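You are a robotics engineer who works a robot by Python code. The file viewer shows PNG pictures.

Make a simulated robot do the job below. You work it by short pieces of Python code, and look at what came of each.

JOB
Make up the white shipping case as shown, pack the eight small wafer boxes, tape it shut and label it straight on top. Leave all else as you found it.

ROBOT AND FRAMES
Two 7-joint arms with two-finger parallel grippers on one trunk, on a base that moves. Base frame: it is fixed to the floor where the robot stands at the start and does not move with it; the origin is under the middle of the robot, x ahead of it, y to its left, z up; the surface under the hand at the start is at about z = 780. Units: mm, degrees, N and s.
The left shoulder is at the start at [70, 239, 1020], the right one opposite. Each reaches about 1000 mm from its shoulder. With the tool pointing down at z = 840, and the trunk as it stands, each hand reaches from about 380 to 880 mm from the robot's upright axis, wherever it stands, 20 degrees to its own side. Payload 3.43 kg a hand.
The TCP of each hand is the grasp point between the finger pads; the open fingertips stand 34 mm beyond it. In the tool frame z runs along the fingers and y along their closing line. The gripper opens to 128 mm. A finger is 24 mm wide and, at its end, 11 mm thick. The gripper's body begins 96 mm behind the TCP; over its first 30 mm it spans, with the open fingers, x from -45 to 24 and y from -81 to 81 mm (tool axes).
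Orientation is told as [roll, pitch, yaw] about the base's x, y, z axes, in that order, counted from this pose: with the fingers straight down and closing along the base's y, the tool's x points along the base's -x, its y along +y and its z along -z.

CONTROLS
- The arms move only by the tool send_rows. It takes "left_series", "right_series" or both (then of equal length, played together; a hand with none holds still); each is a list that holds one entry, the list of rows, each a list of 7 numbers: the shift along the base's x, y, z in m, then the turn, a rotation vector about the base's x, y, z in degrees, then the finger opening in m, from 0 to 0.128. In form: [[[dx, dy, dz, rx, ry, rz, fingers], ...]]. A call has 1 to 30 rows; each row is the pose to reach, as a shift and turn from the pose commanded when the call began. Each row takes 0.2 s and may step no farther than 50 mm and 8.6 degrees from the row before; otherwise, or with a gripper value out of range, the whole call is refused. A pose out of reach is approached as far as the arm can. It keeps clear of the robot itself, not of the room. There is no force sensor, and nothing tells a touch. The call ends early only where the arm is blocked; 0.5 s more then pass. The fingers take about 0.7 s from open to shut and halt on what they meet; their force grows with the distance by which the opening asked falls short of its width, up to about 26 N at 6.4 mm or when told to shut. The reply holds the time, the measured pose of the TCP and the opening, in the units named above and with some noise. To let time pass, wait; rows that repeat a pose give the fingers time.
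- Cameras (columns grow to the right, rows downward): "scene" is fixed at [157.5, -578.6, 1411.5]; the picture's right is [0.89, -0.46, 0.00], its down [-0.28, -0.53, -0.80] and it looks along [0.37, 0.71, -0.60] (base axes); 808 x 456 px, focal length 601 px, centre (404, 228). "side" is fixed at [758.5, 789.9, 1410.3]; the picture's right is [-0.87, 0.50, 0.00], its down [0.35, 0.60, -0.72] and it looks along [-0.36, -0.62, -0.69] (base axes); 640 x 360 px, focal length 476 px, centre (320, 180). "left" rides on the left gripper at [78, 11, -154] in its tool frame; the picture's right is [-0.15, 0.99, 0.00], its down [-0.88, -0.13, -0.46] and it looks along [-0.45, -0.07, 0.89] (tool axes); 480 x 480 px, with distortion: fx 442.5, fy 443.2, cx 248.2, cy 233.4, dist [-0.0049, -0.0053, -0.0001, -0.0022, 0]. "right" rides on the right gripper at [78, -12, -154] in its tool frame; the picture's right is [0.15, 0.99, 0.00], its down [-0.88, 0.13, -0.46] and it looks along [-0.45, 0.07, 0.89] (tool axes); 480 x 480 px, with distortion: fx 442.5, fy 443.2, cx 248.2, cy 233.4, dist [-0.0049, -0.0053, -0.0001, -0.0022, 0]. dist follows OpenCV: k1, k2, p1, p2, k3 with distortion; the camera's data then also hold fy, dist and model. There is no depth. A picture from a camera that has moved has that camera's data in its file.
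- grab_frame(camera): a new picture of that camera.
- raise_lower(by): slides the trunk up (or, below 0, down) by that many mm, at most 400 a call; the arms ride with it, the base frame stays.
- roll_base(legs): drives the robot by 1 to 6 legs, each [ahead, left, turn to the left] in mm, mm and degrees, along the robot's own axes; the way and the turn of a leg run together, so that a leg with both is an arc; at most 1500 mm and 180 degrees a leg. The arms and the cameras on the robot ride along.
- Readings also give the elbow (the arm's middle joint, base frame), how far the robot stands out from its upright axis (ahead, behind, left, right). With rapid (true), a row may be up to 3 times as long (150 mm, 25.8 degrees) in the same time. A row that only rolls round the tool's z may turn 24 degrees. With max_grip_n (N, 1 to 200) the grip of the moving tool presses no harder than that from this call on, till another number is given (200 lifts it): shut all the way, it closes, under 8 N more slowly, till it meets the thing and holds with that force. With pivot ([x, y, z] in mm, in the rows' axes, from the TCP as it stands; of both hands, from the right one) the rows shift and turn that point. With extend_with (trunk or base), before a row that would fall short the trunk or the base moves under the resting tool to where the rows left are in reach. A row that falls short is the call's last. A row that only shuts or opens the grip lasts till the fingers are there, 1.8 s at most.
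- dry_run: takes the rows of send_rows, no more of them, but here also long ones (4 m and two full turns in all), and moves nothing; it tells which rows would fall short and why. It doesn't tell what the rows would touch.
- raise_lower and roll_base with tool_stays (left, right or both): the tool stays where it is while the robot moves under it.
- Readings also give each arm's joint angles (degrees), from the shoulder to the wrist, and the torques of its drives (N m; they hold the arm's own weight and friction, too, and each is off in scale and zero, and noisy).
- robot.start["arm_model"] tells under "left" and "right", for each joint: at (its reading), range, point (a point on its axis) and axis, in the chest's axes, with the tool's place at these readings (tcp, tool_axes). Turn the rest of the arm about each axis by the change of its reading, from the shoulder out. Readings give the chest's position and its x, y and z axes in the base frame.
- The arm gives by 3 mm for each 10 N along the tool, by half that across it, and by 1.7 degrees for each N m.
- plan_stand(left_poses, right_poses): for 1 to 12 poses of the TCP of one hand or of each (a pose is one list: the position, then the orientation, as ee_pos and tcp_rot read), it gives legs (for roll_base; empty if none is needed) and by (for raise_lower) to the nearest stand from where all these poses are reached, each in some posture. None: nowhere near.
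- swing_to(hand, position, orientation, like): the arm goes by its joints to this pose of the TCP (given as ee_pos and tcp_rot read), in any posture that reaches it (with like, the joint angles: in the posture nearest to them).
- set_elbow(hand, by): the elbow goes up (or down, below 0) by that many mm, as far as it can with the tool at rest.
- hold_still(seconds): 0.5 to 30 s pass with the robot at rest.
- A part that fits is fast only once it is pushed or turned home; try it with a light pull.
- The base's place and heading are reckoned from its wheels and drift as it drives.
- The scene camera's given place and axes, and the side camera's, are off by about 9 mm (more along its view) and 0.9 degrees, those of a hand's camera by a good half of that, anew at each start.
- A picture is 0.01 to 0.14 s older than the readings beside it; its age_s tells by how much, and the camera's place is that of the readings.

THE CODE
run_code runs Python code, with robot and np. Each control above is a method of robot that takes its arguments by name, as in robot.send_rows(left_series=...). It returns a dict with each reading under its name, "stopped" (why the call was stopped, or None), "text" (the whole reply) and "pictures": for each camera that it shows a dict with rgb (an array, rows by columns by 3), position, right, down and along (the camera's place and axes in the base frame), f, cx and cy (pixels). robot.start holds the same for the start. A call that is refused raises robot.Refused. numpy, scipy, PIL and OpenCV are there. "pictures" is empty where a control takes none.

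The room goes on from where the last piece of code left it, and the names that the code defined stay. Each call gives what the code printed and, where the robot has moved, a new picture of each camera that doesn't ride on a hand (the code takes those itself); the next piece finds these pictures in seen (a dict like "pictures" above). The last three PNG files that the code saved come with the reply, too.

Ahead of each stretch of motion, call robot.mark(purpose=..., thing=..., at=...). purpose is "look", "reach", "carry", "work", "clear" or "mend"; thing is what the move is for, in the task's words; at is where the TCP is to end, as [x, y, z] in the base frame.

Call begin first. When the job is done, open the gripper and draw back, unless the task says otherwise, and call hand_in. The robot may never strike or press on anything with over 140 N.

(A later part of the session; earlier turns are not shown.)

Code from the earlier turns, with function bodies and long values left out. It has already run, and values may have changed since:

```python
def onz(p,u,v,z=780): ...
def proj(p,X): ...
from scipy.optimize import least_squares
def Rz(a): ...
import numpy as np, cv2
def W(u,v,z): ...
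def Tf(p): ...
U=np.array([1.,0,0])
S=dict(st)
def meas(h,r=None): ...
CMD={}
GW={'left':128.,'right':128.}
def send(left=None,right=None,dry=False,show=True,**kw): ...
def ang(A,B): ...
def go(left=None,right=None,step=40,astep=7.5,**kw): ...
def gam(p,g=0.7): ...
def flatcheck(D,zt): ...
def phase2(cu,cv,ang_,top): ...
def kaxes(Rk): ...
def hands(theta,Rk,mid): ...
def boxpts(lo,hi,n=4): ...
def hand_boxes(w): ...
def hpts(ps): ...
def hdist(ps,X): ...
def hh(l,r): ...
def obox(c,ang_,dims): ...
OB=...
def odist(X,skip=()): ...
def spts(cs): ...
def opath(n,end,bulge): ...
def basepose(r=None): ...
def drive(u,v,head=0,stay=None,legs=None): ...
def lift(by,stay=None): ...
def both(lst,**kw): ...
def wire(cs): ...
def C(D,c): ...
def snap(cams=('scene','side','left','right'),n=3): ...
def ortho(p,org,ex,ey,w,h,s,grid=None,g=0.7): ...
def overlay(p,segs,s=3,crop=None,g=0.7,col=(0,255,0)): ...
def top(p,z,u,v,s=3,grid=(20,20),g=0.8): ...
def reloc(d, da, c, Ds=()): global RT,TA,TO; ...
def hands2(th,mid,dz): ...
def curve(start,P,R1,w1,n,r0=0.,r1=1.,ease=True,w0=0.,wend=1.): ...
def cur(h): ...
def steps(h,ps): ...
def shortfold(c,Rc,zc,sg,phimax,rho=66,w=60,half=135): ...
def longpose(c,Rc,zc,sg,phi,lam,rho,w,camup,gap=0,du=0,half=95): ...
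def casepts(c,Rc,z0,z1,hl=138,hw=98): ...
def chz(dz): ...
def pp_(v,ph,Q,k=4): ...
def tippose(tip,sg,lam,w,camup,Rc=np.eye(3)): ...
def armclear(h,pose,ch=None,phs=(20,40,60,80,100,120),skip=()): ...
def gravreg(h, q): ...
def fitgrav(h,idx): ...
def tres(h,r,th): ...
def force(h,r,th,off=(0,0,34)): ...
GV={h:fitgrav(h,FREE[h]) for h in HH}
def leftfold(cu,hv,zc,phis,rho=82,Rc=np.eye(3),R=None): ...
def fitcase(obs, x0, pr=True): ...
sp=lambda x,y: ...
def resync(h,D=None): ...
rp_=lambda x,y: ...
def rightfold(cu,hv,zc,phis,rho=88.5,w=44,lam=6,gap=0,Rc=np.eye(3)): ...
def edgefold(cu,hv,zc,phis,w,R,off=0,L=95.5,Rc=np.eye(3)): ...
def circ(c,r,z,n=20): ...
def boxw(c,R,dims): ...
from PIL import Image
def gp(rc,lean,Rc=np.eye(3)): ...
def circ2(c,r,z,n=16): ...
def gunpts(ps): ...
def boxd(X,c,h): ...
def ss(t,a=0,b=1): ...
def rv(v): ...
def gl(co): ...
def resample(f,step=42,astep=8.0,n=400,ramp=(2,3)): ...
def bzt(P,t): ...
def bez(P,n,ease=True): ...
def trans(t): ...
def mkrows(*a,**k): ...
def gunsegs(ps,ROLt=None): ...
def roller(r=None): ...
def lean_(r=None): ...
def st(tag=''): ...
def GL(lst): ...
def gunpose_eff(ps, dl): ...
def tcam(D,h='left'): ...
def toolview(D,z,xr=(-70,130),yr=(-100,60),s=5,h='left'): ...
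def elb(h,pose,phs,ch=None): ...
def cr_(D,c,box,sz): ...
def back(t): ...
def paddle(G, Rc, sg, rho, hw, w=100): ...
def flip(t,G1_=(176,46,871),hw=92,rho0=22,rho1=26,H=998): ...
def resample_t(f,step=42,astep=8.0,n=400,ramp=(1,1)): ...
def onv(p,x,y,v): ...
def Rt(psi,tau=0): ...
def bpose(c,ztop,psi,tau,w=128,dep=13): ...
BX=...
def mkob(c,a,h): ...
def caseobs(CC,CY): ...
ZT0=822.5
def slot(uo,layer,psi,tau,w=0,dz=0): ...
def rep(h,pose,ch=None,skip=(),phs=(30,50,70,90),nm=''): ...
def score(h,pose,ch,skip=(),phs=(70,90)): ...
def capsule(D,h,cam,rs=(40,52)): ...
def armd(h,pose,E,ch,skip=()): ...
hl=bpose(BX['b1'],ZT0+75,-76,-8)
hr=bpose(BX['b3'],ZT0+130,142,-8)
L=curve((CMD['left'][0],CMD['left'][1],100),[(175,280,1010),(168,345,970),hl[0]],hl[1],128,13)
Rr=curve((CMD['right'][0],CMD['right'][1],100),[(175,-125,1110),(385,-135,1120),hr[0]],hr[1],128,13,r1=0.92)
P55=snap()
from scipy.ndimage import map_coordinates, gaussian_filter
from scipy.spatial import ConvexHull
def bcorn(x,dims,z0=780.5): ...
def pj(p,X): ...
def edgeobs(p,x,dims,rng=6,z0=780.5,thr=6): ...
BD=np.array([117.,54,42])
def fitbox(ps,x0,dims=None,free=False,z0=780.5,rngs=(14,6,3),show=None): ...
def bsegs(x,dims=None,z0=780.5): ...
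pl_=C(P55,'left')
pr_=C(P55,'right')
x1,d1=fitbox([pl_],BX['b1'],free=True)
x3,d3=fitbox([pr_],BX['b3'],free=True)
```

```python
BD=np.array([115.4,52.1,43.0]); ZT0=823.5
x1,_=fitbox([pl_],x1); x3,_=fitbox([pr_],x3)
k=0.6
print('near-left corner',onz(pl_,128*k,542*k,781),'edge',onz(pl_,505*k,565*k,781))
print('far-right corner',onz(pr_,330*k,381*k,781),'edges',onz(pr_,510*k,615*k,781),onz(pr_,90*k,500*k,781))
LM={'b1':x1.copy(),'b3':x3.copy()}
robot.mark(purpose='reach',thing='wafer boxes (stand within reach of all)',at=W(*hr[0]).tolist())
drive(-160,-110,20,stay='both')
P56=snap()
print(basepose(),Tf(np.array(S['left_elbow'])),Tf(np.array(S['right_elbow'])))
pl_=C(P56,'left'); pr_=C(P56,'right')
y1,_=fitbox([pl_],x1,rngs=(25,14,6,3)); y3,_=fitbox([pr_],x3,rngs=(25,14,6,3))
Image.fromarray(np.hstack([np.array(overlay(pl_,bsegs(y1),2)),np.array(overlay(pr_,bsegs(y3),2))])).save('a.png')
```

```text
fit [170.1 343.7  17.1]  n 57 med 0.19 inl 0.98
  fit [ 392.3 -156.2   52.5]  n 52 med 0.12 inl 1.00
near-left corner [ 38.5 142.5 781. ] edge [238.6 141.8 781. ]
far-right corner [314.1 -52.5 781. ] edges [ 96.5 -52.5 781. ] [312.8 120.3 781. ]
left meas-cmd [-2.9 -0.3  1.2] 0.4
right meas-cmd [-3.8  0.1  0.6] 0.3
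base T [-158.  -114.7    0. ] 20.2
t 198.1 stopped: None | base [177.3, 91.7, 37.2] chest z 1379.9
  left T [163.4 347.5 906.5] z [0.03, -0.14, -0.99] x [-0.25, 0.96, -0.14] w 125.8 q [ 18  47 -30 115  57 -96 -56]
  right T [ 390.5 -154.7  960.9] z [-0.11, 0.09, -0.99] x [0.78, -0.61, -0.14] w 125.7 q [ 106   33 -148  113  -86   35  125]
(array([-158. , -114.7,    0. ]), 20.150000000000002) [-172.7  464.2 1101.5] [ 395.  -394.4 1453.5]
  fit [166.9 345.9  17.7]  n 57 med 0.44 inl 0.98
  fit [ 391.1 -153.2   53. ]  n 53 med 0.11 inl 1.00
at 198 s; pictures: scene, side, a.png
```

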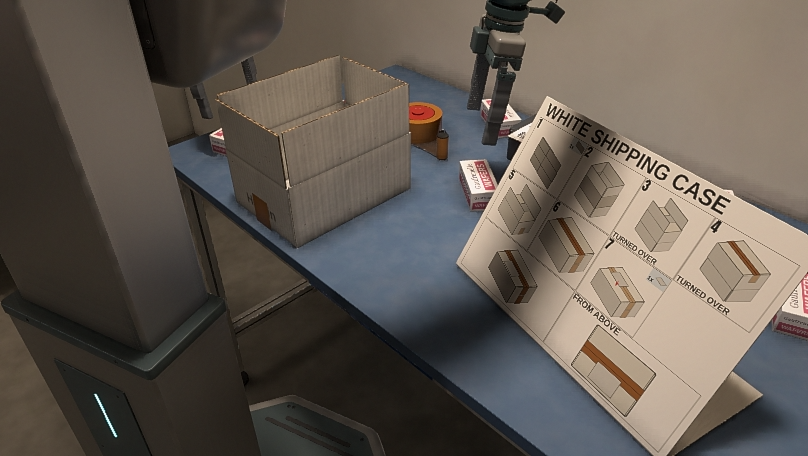

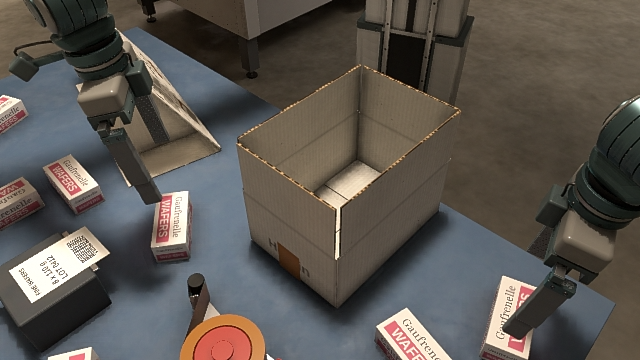

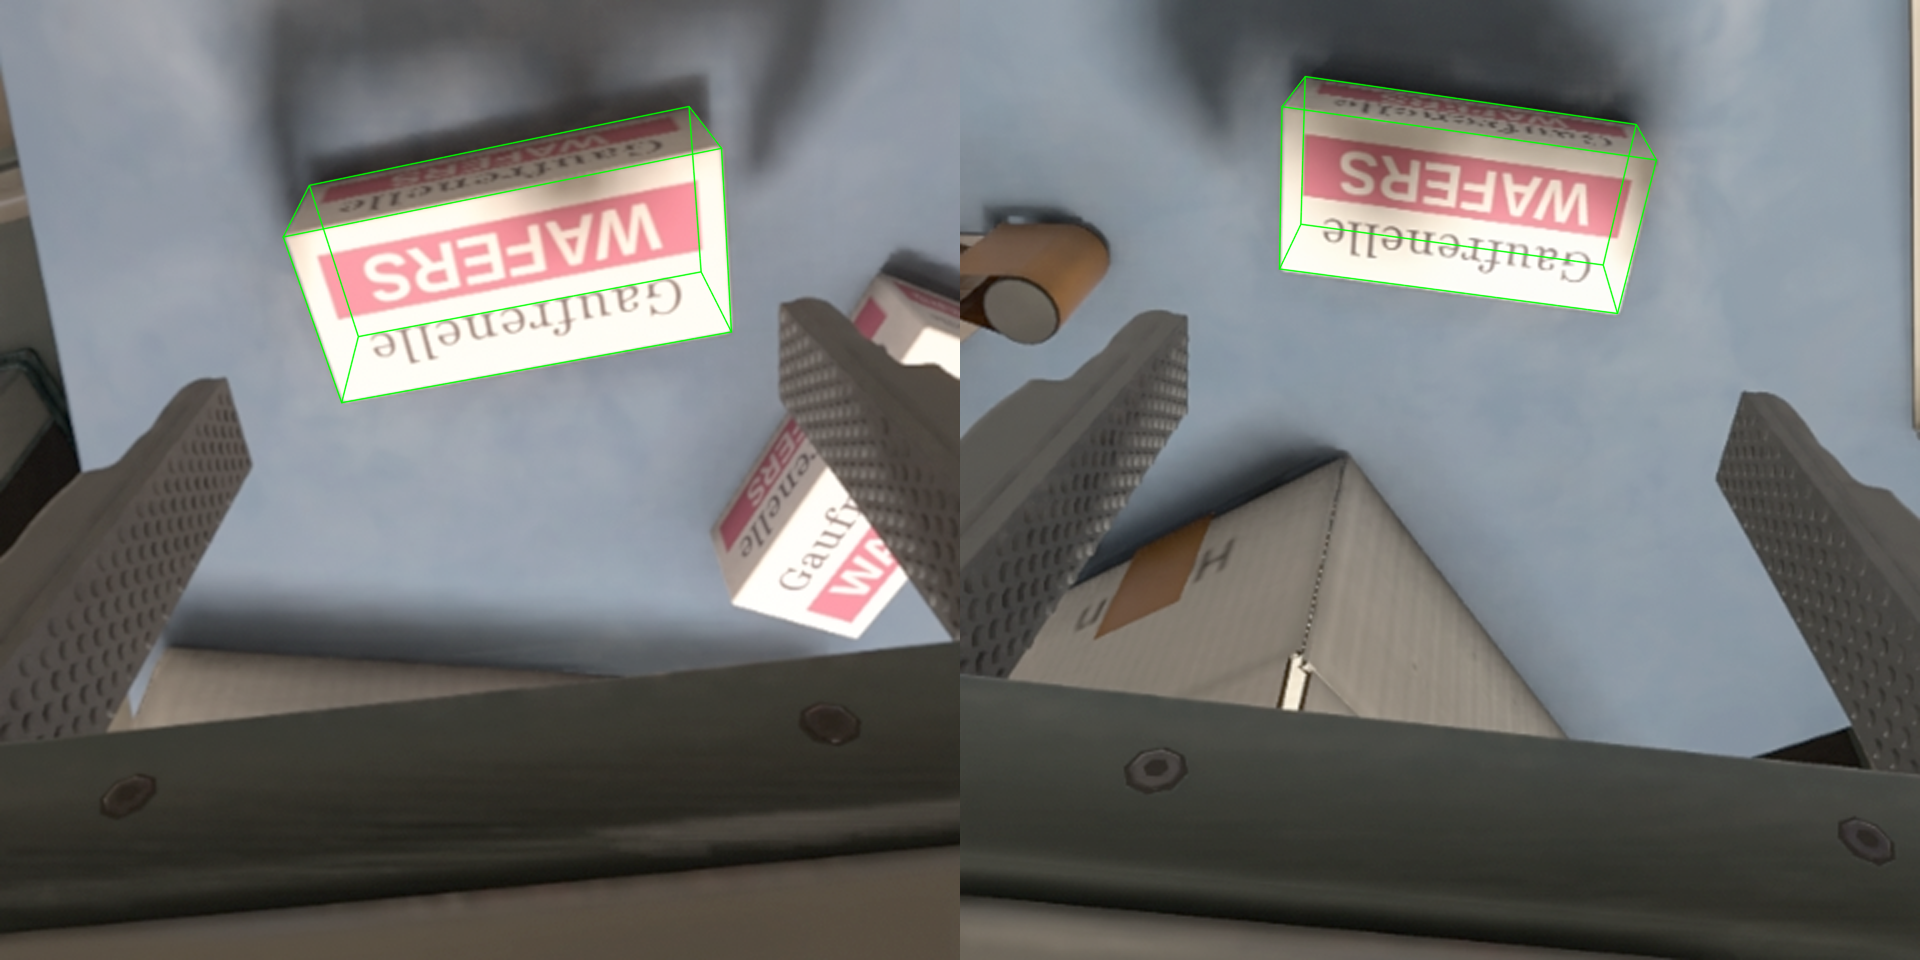

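```python
CC=np.array([174.3,47.6]); CY=0.3; caseobs(CC,CY)
def psi_for(x,near):
    p=x[2]-90
    while p-near>90: p-=180
    while p-near<-90: p+=180
    return p
def relerr(h,x):
    p,R=meas(h); c=np.array([x[0],x[1],ZT0-13]); d=R.T@(c-p); a=R.T@(Rz(x[2])@U)
    return np.round(d,1), round(float(np.degrees(np.arctan(a[0]/a[1]))),1)
PK={'left':dict(n='b1',x=y1,psi=-76,tau=-8),'right':dict(n='b3',x=y3,psi=142,tau=-8)}
def pkpose(h,dz=0,w=128):
    k=PK[h]; return bpose(k['x'],ZT0+dz,psi_for(k['x'],k['psi']),k['tau'],w)
robot.mark(purpose='reach',thing='wafer boxes',at=W(*pkpose('left')[0]).tolist())
L=curve(cur('left') if False else (CMD['left'][0],CMD['left'][1],128),[pkpose('left',36)[0]],pkpose('left')[1],128,4)
Rr=curve((CMD['right'][0],CMD['right'][1],128),[pkpose('right',36)[0]],pkpose('right')[1],128,4)
send(left=L,right=Rr)
P57=snap(['left','right'])
for h in('left','right'):
    PK[h]['x'],_=fitbox([C(P57,h)],PK[h]['x'],rngs=(6,3)); print(h,relerr(h,PK[h]['x']),meas(h)[0]-CMD[h][0])
Image.fromarray(np.hstack([np.array(overlay(C(P57,h),bsegs(PK[h]['x']),2)) for h in('left','right')])).save('a.png')
```

```text
!! off left [-2.3 -0.2  3.6] 0.3
!! off right [-3.2  0.6  2.9] 0.5
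t 200.2 stopped: None | base [177.3, 91.7, 37.2] chest z 1379.5
  left T [163.8 348.4 870.9] z [0.04, -0.13, -0.99] x [-0.31, 0.94, -0.14] w 125.8 q [ 16  46 -32 111  54 -92 -54]
  right T [ 390.3 -154.4  870.2] z [-0.11, 0.09, -0.99] x [0.8, -0.59, -0.14] w 125.7 q [  86   39 -131  104  -99   44  124]
  fit [167.7 346.3  17.6]  n 61 med 0.26 inl 1.00
left (array([ 5.1,  3.2, 60.3]), -0.4) [-2.3 -0.2  3.6]
  fit [ 392.4 -154.    52.7]  n 59 med 1.04 inl 0.76
right (array([10. , -1.4, 58.9]), -0.8) [-3.2  0.6  2.9]
at 200 s; pictures: scene, side, a.png
```

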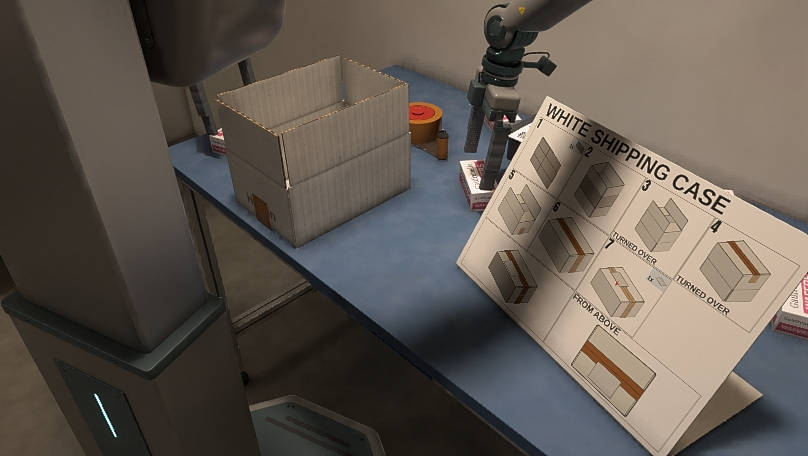

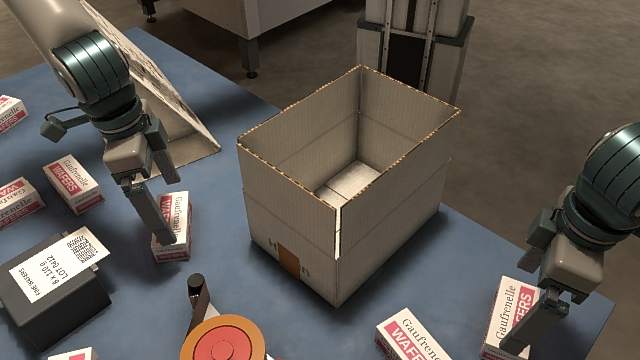

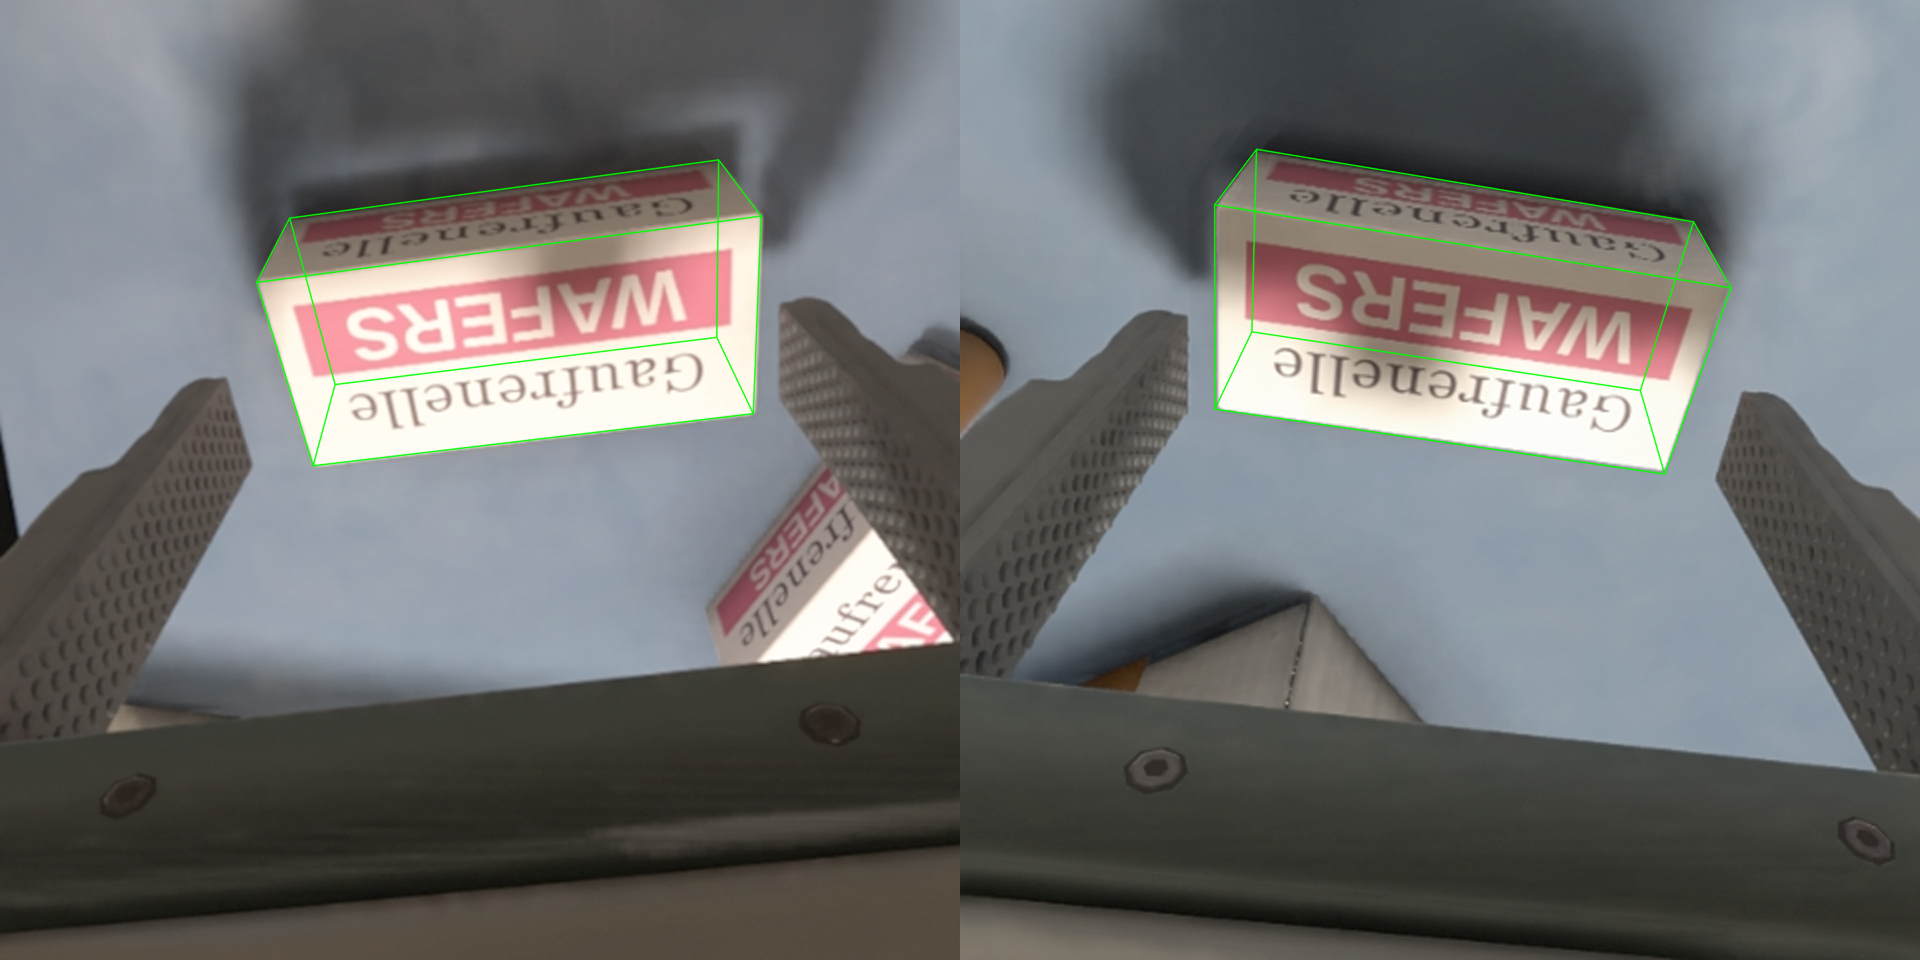

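```python
def off(h): return meas(h)[0]-CMD[h][0]
def sh_(ps,d): return [(p[0]+d,)+tuple(p[1:]) for p in ps]
OF={h:off(h) for h in('left','right')}
rows={h:sh_([pkpose(h,dz) for dz in(28,14,3,0)],-OF[h]) for h in OF}
send(left=rows['left'],right=rows['right'],show=False)
for h in OF: print(h,relerr(h,PK[h]['x']),force(h,S,GV[h]))
send(left=[rows['left'][-1][:2]+(110,)],right=[rows['right'][-1][:2]+(110,)])
P58=snap(['left','right'],n=1)
GRB={}
for h in OF:
    x,_=fitbox([C(P58,h)],PK[h]['x'],rngs=(6,3)); p,R=meas(h); GRB[h]=(R.T@(np.array([x[0],x[1],802.])-p),R.T@Rz(x[2])); print(h,GRB[h][0],S[h+'_gripper_width'])
Image.fromarray(np.hstack([cr_(P58,h,(0,0,480,480),(800,800)) for h in('left','right')])).save('a.png')
```

```text
!! off left [-4.9 -1.   1.5] 0.4
!! off right [-4.2 -0.4  0.2] 0.3
left (array([-0.4,  2.7, 18.9]), -0.4) [-0.1  0.9  0.4]
right (array([-0.1, -1.3, 18.3]), -0.2) [ 0.9  1.3 -0.8]
!! off left [-5.  -1.   1.4] 0.5
!! off right [-4.2 -0.4  0.3] 0.3
t 202.2 stopped: None | base [177.3, 91.7, 37.2] chest z 1379.5
  left T [164.1 348.2 829.1] z [0.04, -0.13, -0.99] x [-0.31, 0.94, -0.14] w 116.0 q [ 14  44 -33 106  51 -88 -58]
  right T [ 393.8 -156.7  828.7] z [-0.11, 0.09, -0.99] x [0.79, -0.6, -0.14] w 116.1 q [  76   40 -123   99 -102   47  121]
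  fit [167.5 346.8  16.8]  n 45 med 0.44 inl 0.76
left [ 1.3  2.9 27.2] 116.0
  fit [ 393.7 -154.9   53.8]  n 46 med 0.62 inl 0.76
right [ 2.7 -1.3 26.6] 116.1
at 202 s; pictures: scene, side, a.png
```

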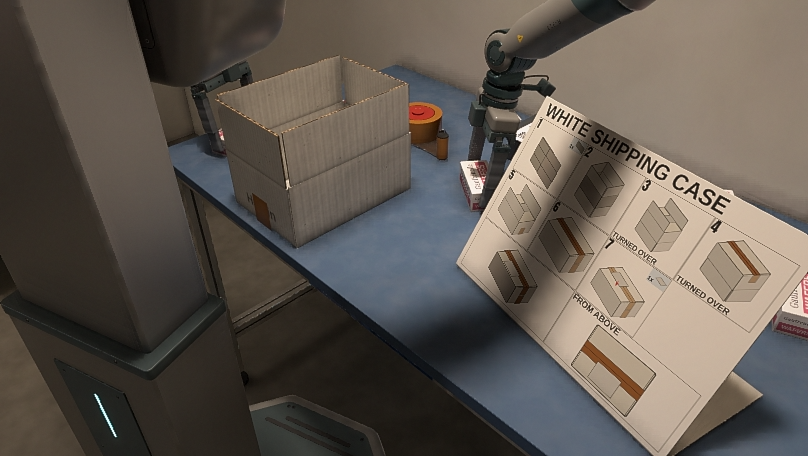

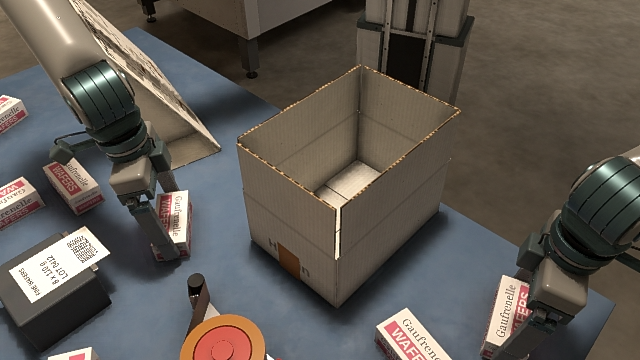

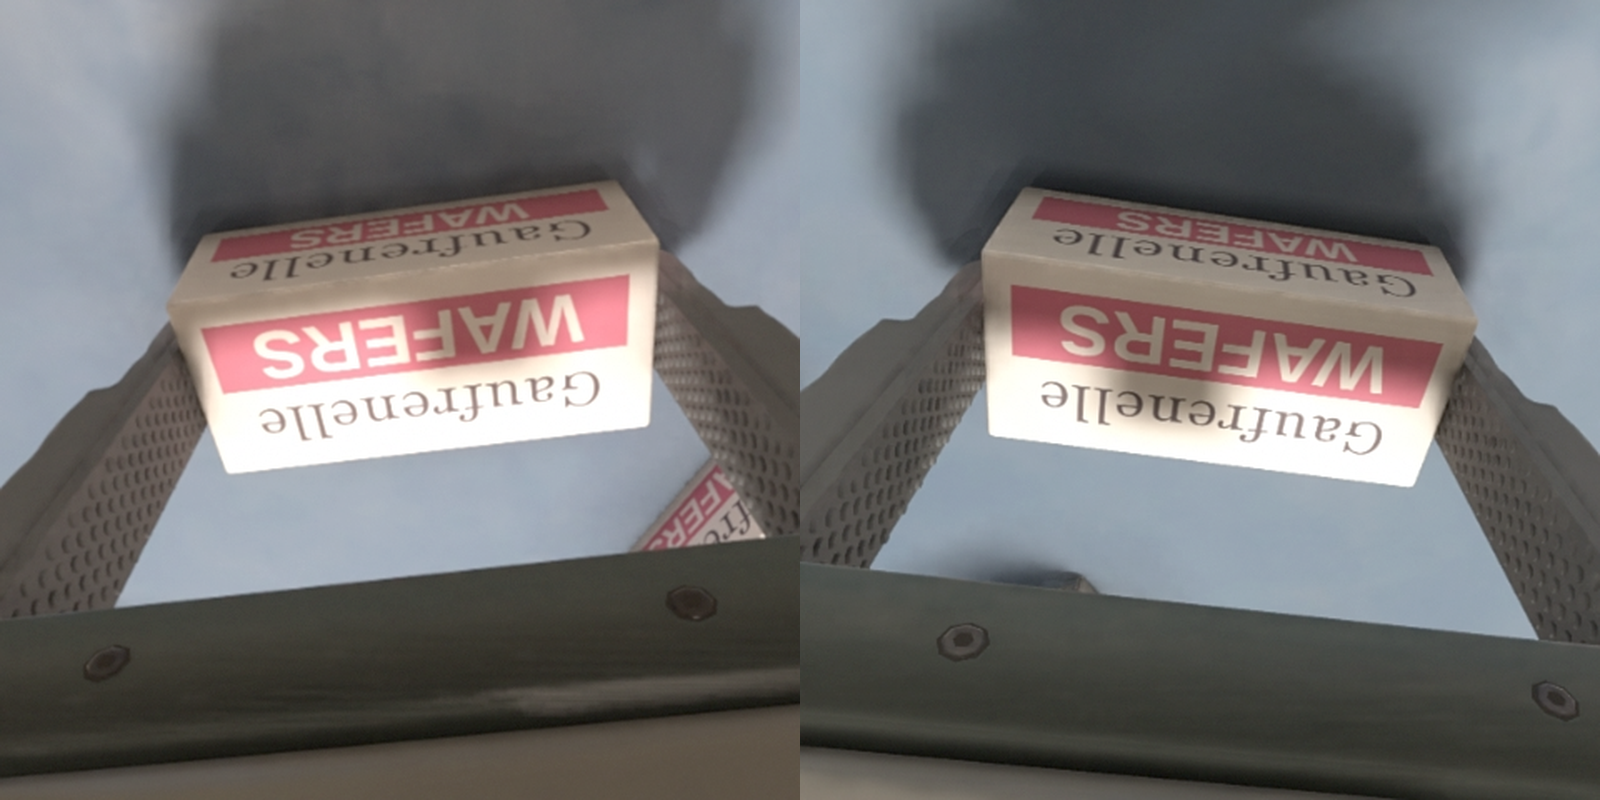

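```python
YB={'left':2.9,'right':-1.3}
for h in GRB: GRB[h][0][1]=0
def place(h,uo,layer,psi,dz=0,w=110,vo=0,zf=786.5):
    R=Rt(psi+CY,PK[h]['tau']); c=CC+Rz(CY)[:2,:2]@np.array([uo,vo]); cb=np.array([c[0],c[1],zf+43*(layer-1)+21.5+dz])
    return (cb-R@GRB[h][0],R,w)
def heldpts(h,p):
    g,Rg=GRB[h]; X=np.array([[a*57.7,b*26,c*21.5] for a in(-1,-.5,0,.5,1) for b in(-1,0,1) for c in(-1,1)]); return p[0]+(g+X@Rg.T)@p[1].T
def chk(h,ps,held=False,skip=()):
    o=[]
    for p in ps:
        d=odist(hpts(p),skip=skip)
        if held:
            e=odist(heldpts(h,p),skip=skip); d=e if e[1]<d[1] else d
        o.append('%s%d'%(d[0][:3],d[1]))
    print(h,' '.join(o),steps(h,ps))
def st0(h,w=None): return (CMD[h][0],CMD[h][1],GW[h] if w is None else w)
OB.pop('b1'); OB.pop('b3')
pl1=place('left',90,1,0,dz=232)
L=curve(st0('left'),[(168,348,1050),(215,215,1140),pl1[0]],pl1[1],110,14,r0=0.1,r1=0.92)
wr=(np.array([215,-185,1080.]),Rt(180,-8),110)
Rr=curve(st0('right'),[(400,-150,1000),(350,-160,1090),wr[0]],wr[1],110,14,r0=0.15)
chk('left',L,True); chk('right',Rr,True); print([round(hh(a,b)) if not isinstance(hh(a,b),tuple) else hh(a,b) for a,b in zip(L,Rr)])
d=send(left=L,right=Rr,dry=True)
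```

```text
left b255 b255 b263 b286 b2118 cL94 cL62 cL35 cL39 cL43 cL40 cL33 cL32 cF27 (np.float64(45.2), np.float64(7.9))
right gun67 car68 car65 car65 car64 car66 car66 cR56 cR53 cR62 cR70 cR77 cR81 cR82 (np.float64(33.7), np.float64(3.9))
[448, 449, 448, 439, 416, 378, 329, 271, 212, 159, 125, 104, 84, 71]
right hand would fall short: row 13, 14 (row 13: joint 4 at its end (1 is at the shoulder); short by 4.0 mm and 0.0 degrees; the last pose is in reach with the trunk moved by -200.0 mm; with extend_with the robot looks for a place from which the rows are in reach)
at 202 s; pictures: scene, side
```

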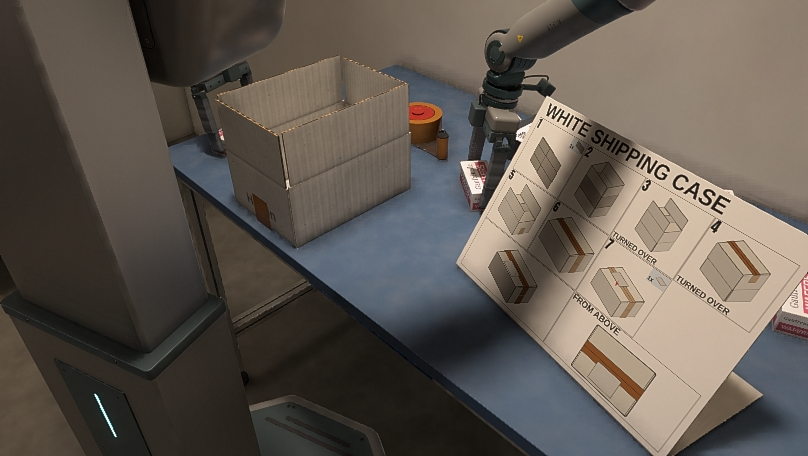

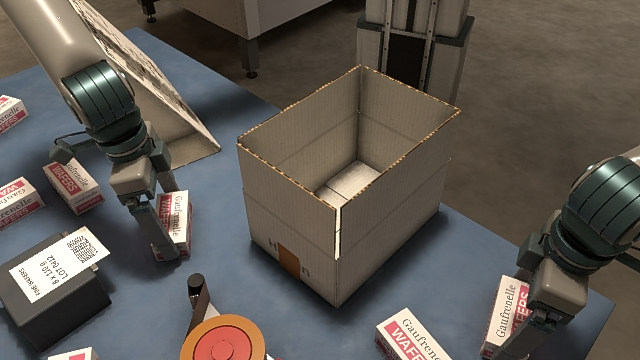

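```python
wr=(np.array([350,-170,1050.]),Rt(180,-8),110)
Rr=curve(st0('right'),[(398,-156,980),wr[0]],wr[1],110,14,r0=0.2)
chk('right',Rr,True); print([hh(a,b) for a,b in zip(L,Rr)][-3:])
d=send(left=L,right=Rr,dry=True)
robot.mark(purpose='carry',thing='wafer box 1 into the case',at=W(*place('left',90,1,0)[0]).tolist())
send(left=L,right=Rr)
P59=snap()
def rim(CC,CY,z=1000,hl=135,hw=95):
    Rc=Rz(CY); X=[np.array([CC[0],CC[1],z])+Rc@np.array([a*hl,b*hw,0]) for a,b in((1,1),(1,-1),(-1,-1),(-1,1))]
    return [(X[i]+(X[(i+1)%4]-X[i])*t,X[i]+(X[(i+1)%4]-X[i])*(t+.1)) for i in range(4) for t in np.arange(0,1,.1)]
Image.fromarray(np.hstack([np.array(overlay(C(P59,'left'),rim(CC,CY,999)+rim(CC,CY,786.5)+rim(CC,CY,902),2)),cr_(P59,'right',(0,0,480,480),(960,960))])).save('a.png')
print(off('left'),Tf(np.array(S['left_elbow'])),Tf(np.array(S['right_elbow'])))
```

```text
right gun66 gun69 car66 car64 car64 car64 car64 car64 car67 car64 car60 car58 car57 car57 (np.float64(21.3), np.float64(4.2))
[np.float64(111.5566271315378), np.float64(81.65358734299856), np.float64(62.57560770212593)]
every row is in reach
!! off right [-6.3 -0.5  0.3] 0.2
t 206.4 stopped: None | base [177.3, 91.7, 37.2] chest z 1379.7
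  left T [ 260.1   48.  1068.9] z [0.14, 0.0, -0.99] x [-0.99, -0.01, -0.14] w 115.4 q [  71   19  -83  125   67 -100   83]
  right T [ 343.7 -170.5 1050.3] z [-0.14, -0.0, -0.99] x [0.99, 0.0, -0.14] w 115.8 q [ 100   47 -120  124  -89   67   93]
[-1.7 -0.1  1.8] [ 152.9  375.3 1247.7] [ 377.9 -485.2 1418. ]
at 206 s; pictures: scene, side, a.png
```

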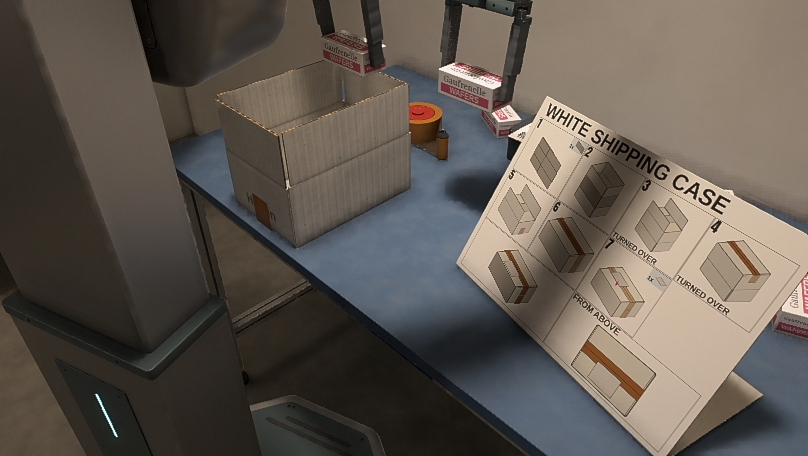

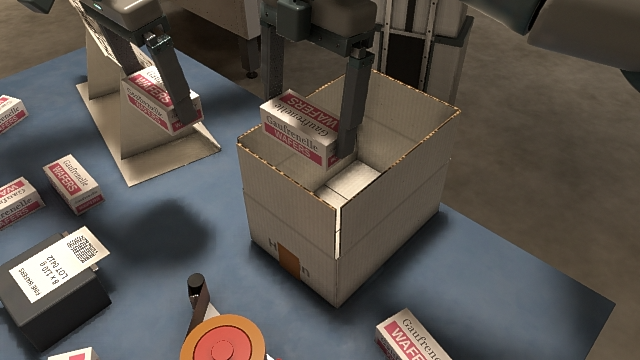

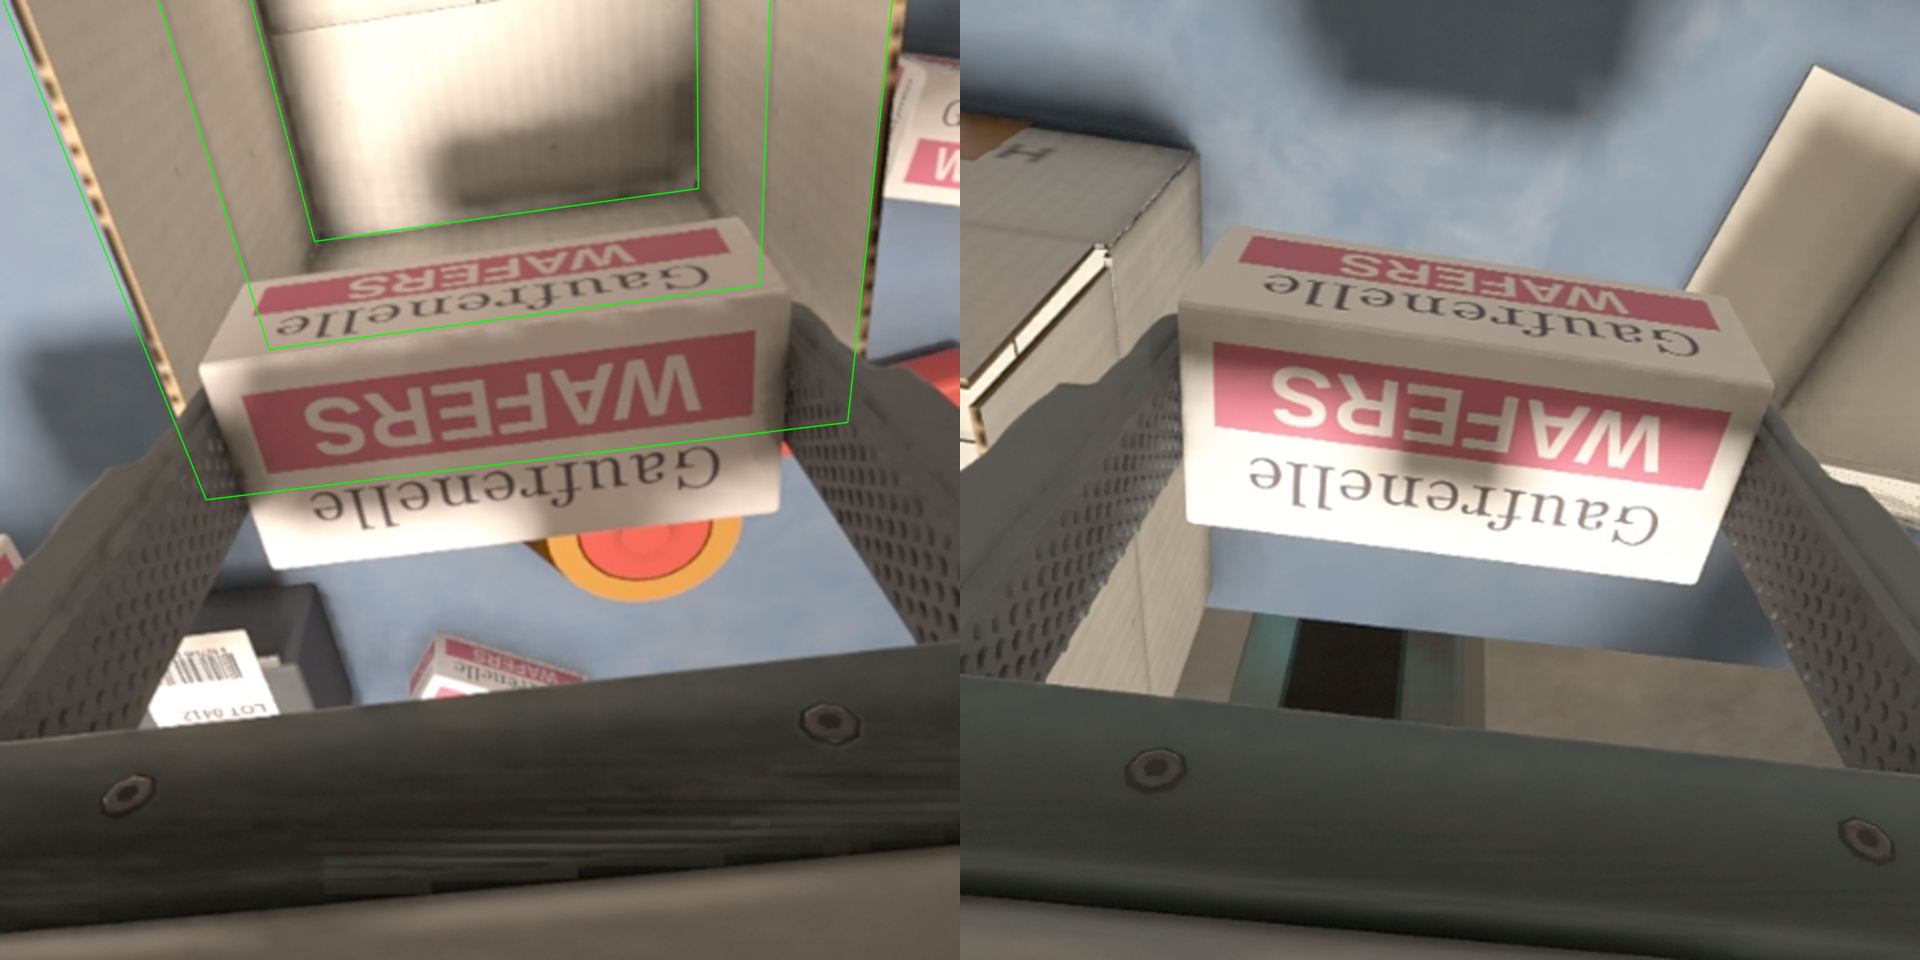

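```python
def down(h,uo,layer,psi,z0,over=1.5,vo=0,w=110,zf=786.5):
    o=off(h); o[2]=1.5
    n=max(3,int(np.ceil((z0-8)/40))); zs=list(z0-(z0-8)*np.array([ss(t)*0.5+0.5*t for t in np.arange(1,n+1)/n]))+[-over]
    return sh_([place(h,uo,layer,psi,dz=z,w=w,vo=vo,zf=zf) for z in zs],-o)
L=down('left',90,1,0,232,vo=0.5); chk('left',L,True)
send(left=L); print(force('left',S,GV['left']),meas('left')[0]-place('left',90,1,0)[0])
```

```text
left cF16 cF16 cF16 cL13 cL13 cL13 cL13 (np.float64(45.6), np.float64(0.0))
!! off left [-4.2 -1.9  4.9] 0.3
t 208.3 stopped: None | base [177.3, 91.7, 37.2] chest z 1381.0
  left T [259.4  46.7 837. ] z [0.14, 0.0, -0.99] x [-0.99, -0.01, -0.14] w 115.4 q [ 54  19 -97 106  44 -81  73]
  right T [ 342.1 -169.4 1050.5] z [-0.14, -0.0, -0.99] x [0.99, 0.0, -0.14] w 115.8 q [ 100   47 -120  124  -89   67   94]
[  1.4  -1.  -11.3] [-2.4 -1.3  1.9]
at 208 s; pictures: scene, side
```

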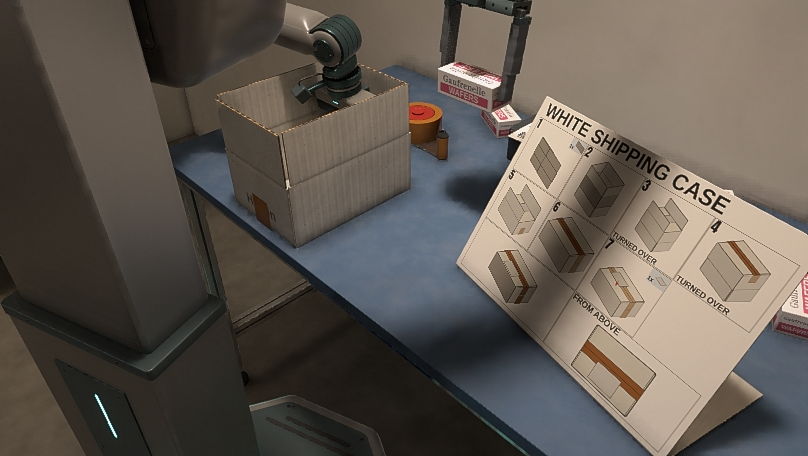

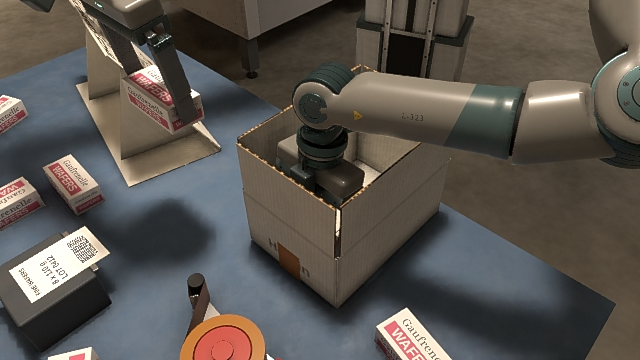

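```python
ZF1=788.3
p0,R0_=CMD['left']; p0=p0.copy()
PK['left']=dict(n='b2',x=np.array([299.,279.5,74.5]),psi=-16,tau=0)
hl=pkpose('left',37)
up=[(p0+[0,0,dz],R0_,125) for dz in(14,45,90,135,178)]
L=up+curve(up[-1],[p0+[0,0,290],(300,270,1190),(299,280,960),hl[0]+[2,0,-1]],hl[1],128,13,r0=0.15,r1=0.8,ease=False)
L=L[:-1]+[((L[-2][0]+3*L[-1][0])/4,)+L[-1][1:],L[-1]]
pr1=place('right',-90,1,180,dz=230,zf=ZF1)
Rm=curve(st0('right'),[(345,-120,1085),(250,40,1085),pr1[0]+[5,0,0]],pr1[1],110,10)
Rr=[st0('right')]*(len(L)-len(Rm))+Rm
chk('left',L); chk('right',Rr,True); print([round(hh(a,b)) for a,b in zip(L,Rr)])
d=send(left=L,right=Rr,dry=True)
```

```text
left cL12 cL12 cL12 cL12 cL21 cL16 cL36 cL56 cL66 cL64 cL52 cL30 cL25 cL34 cL40 cL46 cL44 b220 b211 (np.float64(45.0), np.float64(2.6))
right car57 car57 car57 car57 car57 car57 car57 car57 car57 cR47 cR26 cF28 cR30 cR31 cR30 cR31 cR37 cR41 cN31 (np.float64(47.0), np.float64(0.0))
[91, 84, 80, 74, 64, 68, 87, 113, 145, 158, 159, 151, 134, 117, 115, 117, 133, 144, 156]
every row is in reach
at 208 s; pictures: scene, side
```

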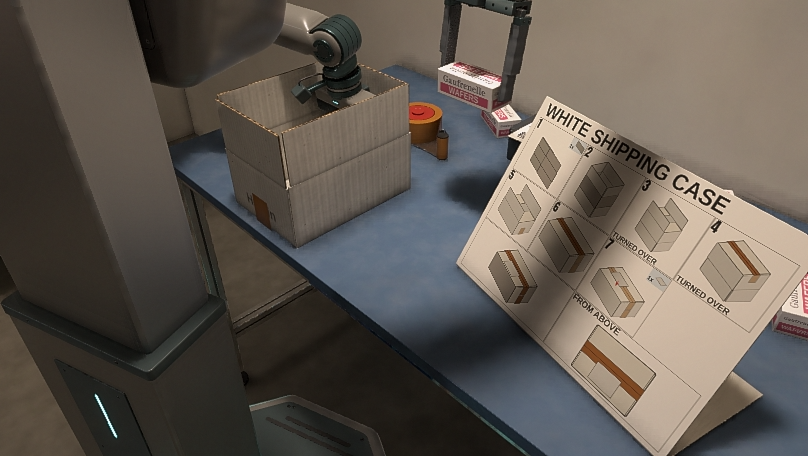

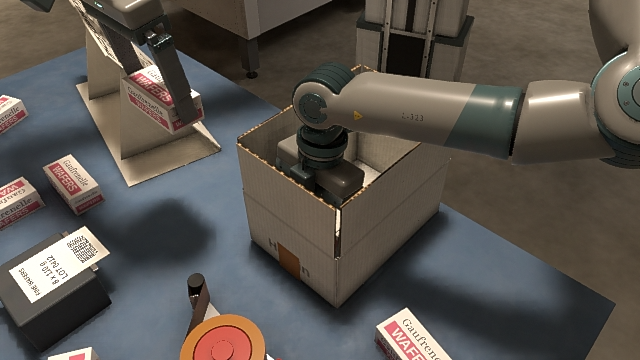

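```python
robot.mark(purpose='clear',thing='wafer box 1',at=W(*up[-1][0]).tolist())
send(left=[(p0+[0,0,2],R0_,125)],show=False)
robot.mark(purpose='reach',thing='wafer box 3 (left hand); box 2 to the case (right hand)',at=W(*hl[0]).tolist())
send(left=L,right=Rr)
P60=snap()
PK['left']['x'],_=fitbox([C(P60,'left')],PK['left']['x']); print(relerr('left',PK['left']['x']),off('left'),off('right'))
Image.fromarray(np.hstack([np.array(overlay(C(P60,'left'),bsegs(PK['left']['x']),2)),np.array(overlay(C(P60,'right'),rim(CC,CY,999)+rim(CC,CY,788)+rim(CC,CY,902),2))])).save('a.png')
print(Tf(np.array(S['left_elbow'])),Tf(np.array(S['right_elbow'])))
```

```text
!! off right [-5.9 -0.8 -1.5] 0.4
t 214.4 stopped: None | base [177.3, 91.7, 37.2] chest z 1380.6
  left T [300.1 278.4 867.7] z [0.0, -0.0, -1.0] x [-0.96, 0.26, -0.0] w 127.8 q [ 59  38 -87  96  64 -76  25]
  right T [  84.5   46.3 1065. ] z [-0.14, 0.0, -0.99] x [0.99, 0.01, -0.14] w 115.8 q [  96    0 -110  131  -95   64  149]
  fit [299.6 283.   76. ]  n 41 med 0.50 inl 0.83
(array([ 1.9,  4.4, 57.2]), 1.2) [-0.9 -1.1  0.2] [-5.9 -0.8 -1.5]
[  33.2  465.3 1200.3] [ 373.9 -134.8 1415.1]
at 214 s; pictures: scene, side, a.png
```

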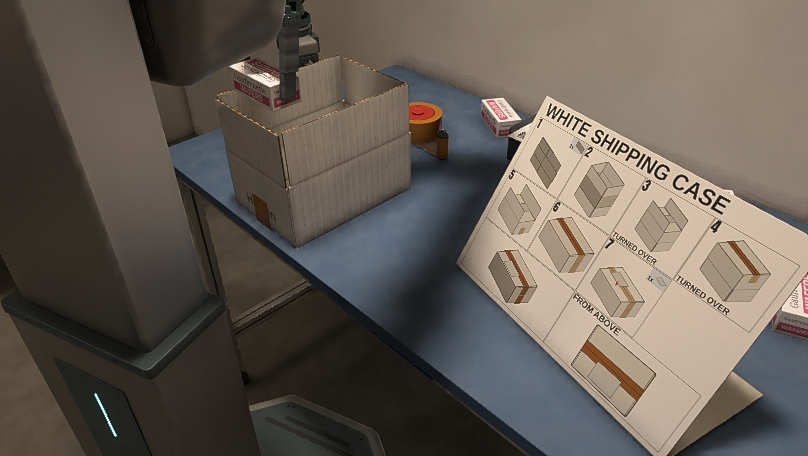

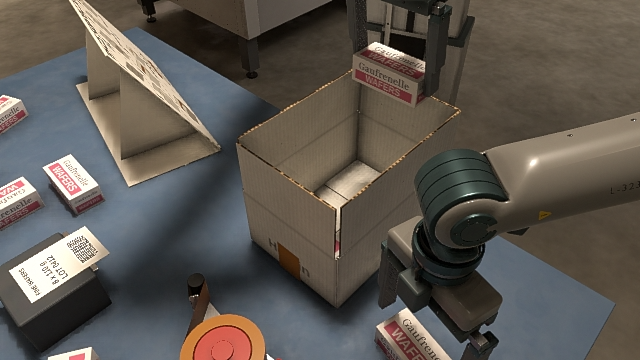

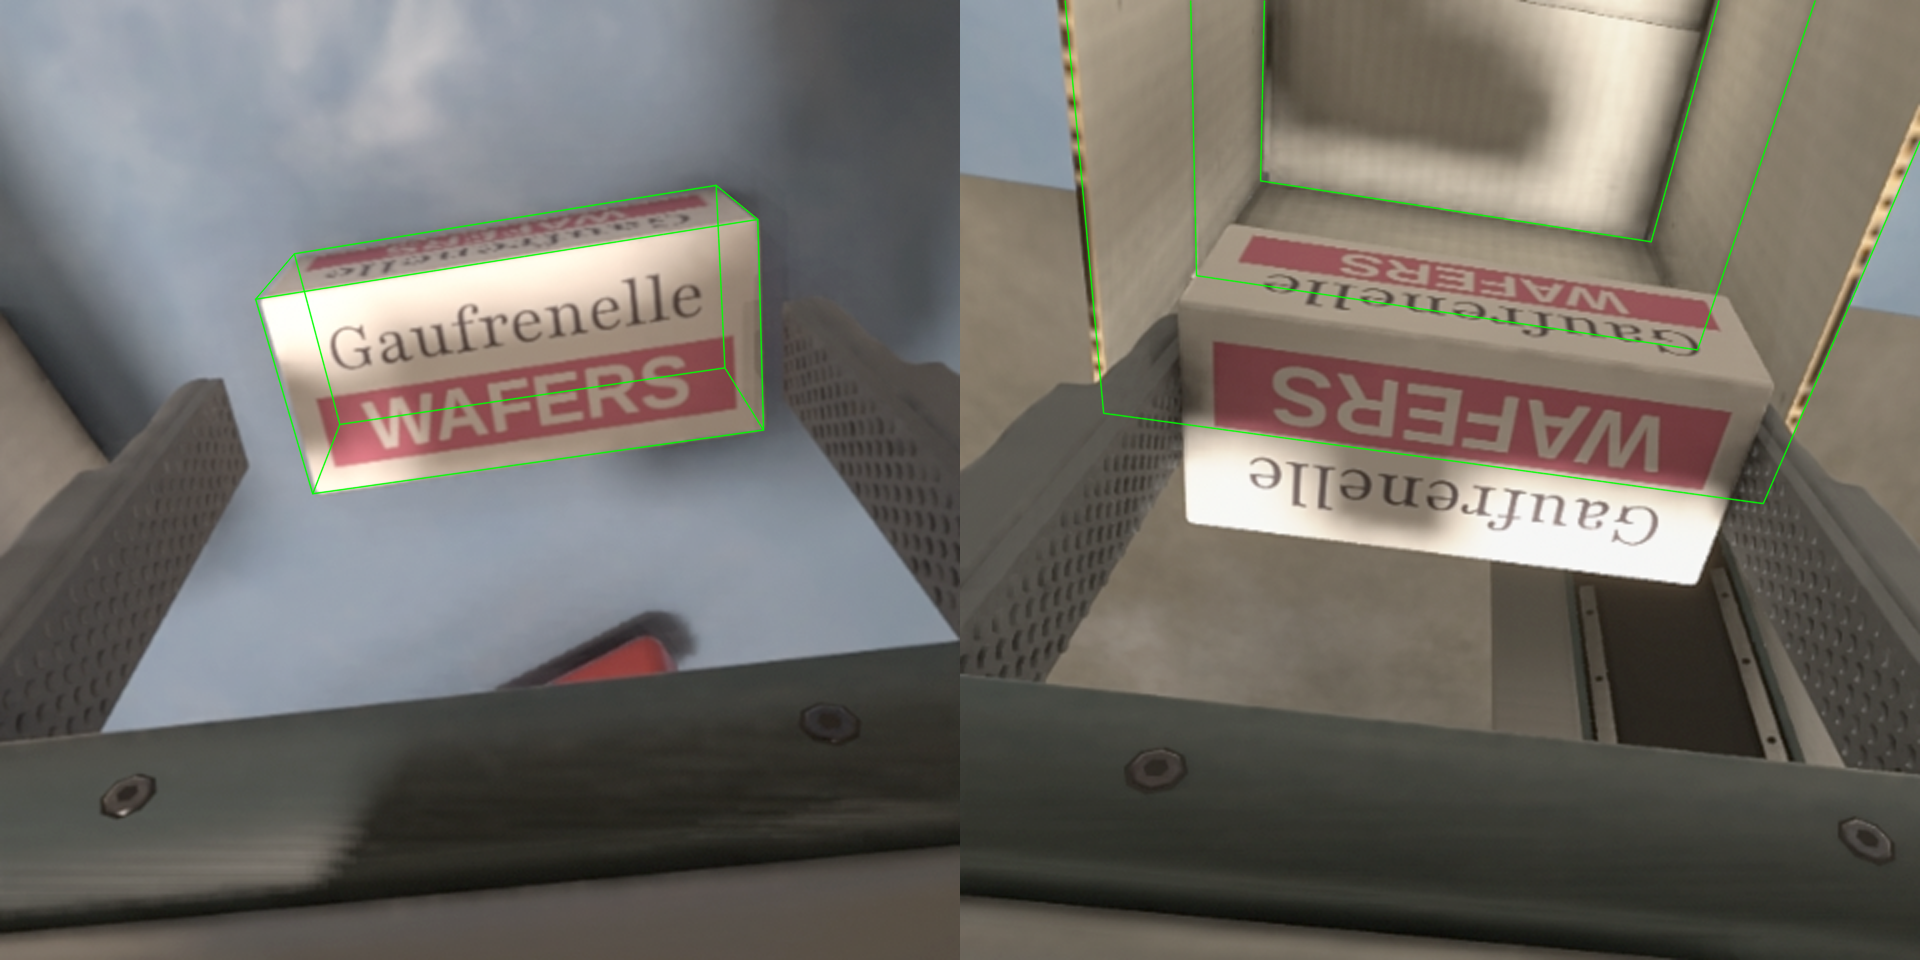

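```python
def unbias(h,x):
    R=meas(h)[1]; y=np.array(x,float).copy(); y[:2]-=YB[h]*R[:2,1]; return y
def pickrows(h):
    o=off(h); o[2]*=0.5
    return sh_([pkpose(h,dz) for dz in(29,15,3,0)],-o)
def pad(a,b):
    n=max(len(a),len(b)); return [a[0]]*0+a+[a[-1]]*(n-len(a)),b+[b[-1]]*(n-len(b))
def grb(h):
    p,R=meas(h); x=PK[h]['x']; g=R.T@(np.array([x[0],x[1],802.])-p); g[1]=0
    GRB[h]=(g,R.T@Rz(psi_for(x,PK[h]['psi'])+90)); return g
PK['left']['x']=unbias('left',PK['left']['x'])
Rr=down('right',-90,1,180,230,over=0.5,vo=0.5,zf=ZF1); L=pickrows('left'); L=[st0('left')]*(len(Rr)-len(L))+L
chk('right',Rr,True)
robot.mark(purpose='carry',thing='wafer box 2 into the case',at=W(*Rr[-1][0]).tolist())
d=send(left=L,right=Rr,dry=True)
send(left=L,right=Rr); print('R',force('right',S,GV['right']),meas('right')[0]-place('right',-90,1,180,zf=ZF1)[0],'L',relerr('left',PK['left']['x']),force('left',S,GV['left']))
```

```text
right cN24 cL21 cL19 cL13 cL13 cL13 cL13 (np.float64(45.2), np.float64(0.0))
every row is in reach
!! off right [-4.8  0.7  1.9] 0.4
t 216.3 stopped: None | base [177.3, 91.7, 37.2] chest z 1378.4
  left T [297.6 281.8 832.4] z [-0.0, -0.0, -1.0] x [-0.97, 0.24, 0.0] w 127.8 q [ 57  37 -88  92  62 -74  25]
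  right T [ 86.4  49.2 836.4] z [-0.14, 0.0, -0.99] x [0.99, 0.01, -0.14] w 115.8 q [  69    1 -124  111 -119   62  141]
R [-0.9  0.8 -1.4] [ 1.1  2.  -0.1] L (array([-1.6, -1.2, 21.9]), -0.3) [0.7 0.2 0.8]
at 216 s; pictures: scene, side
```

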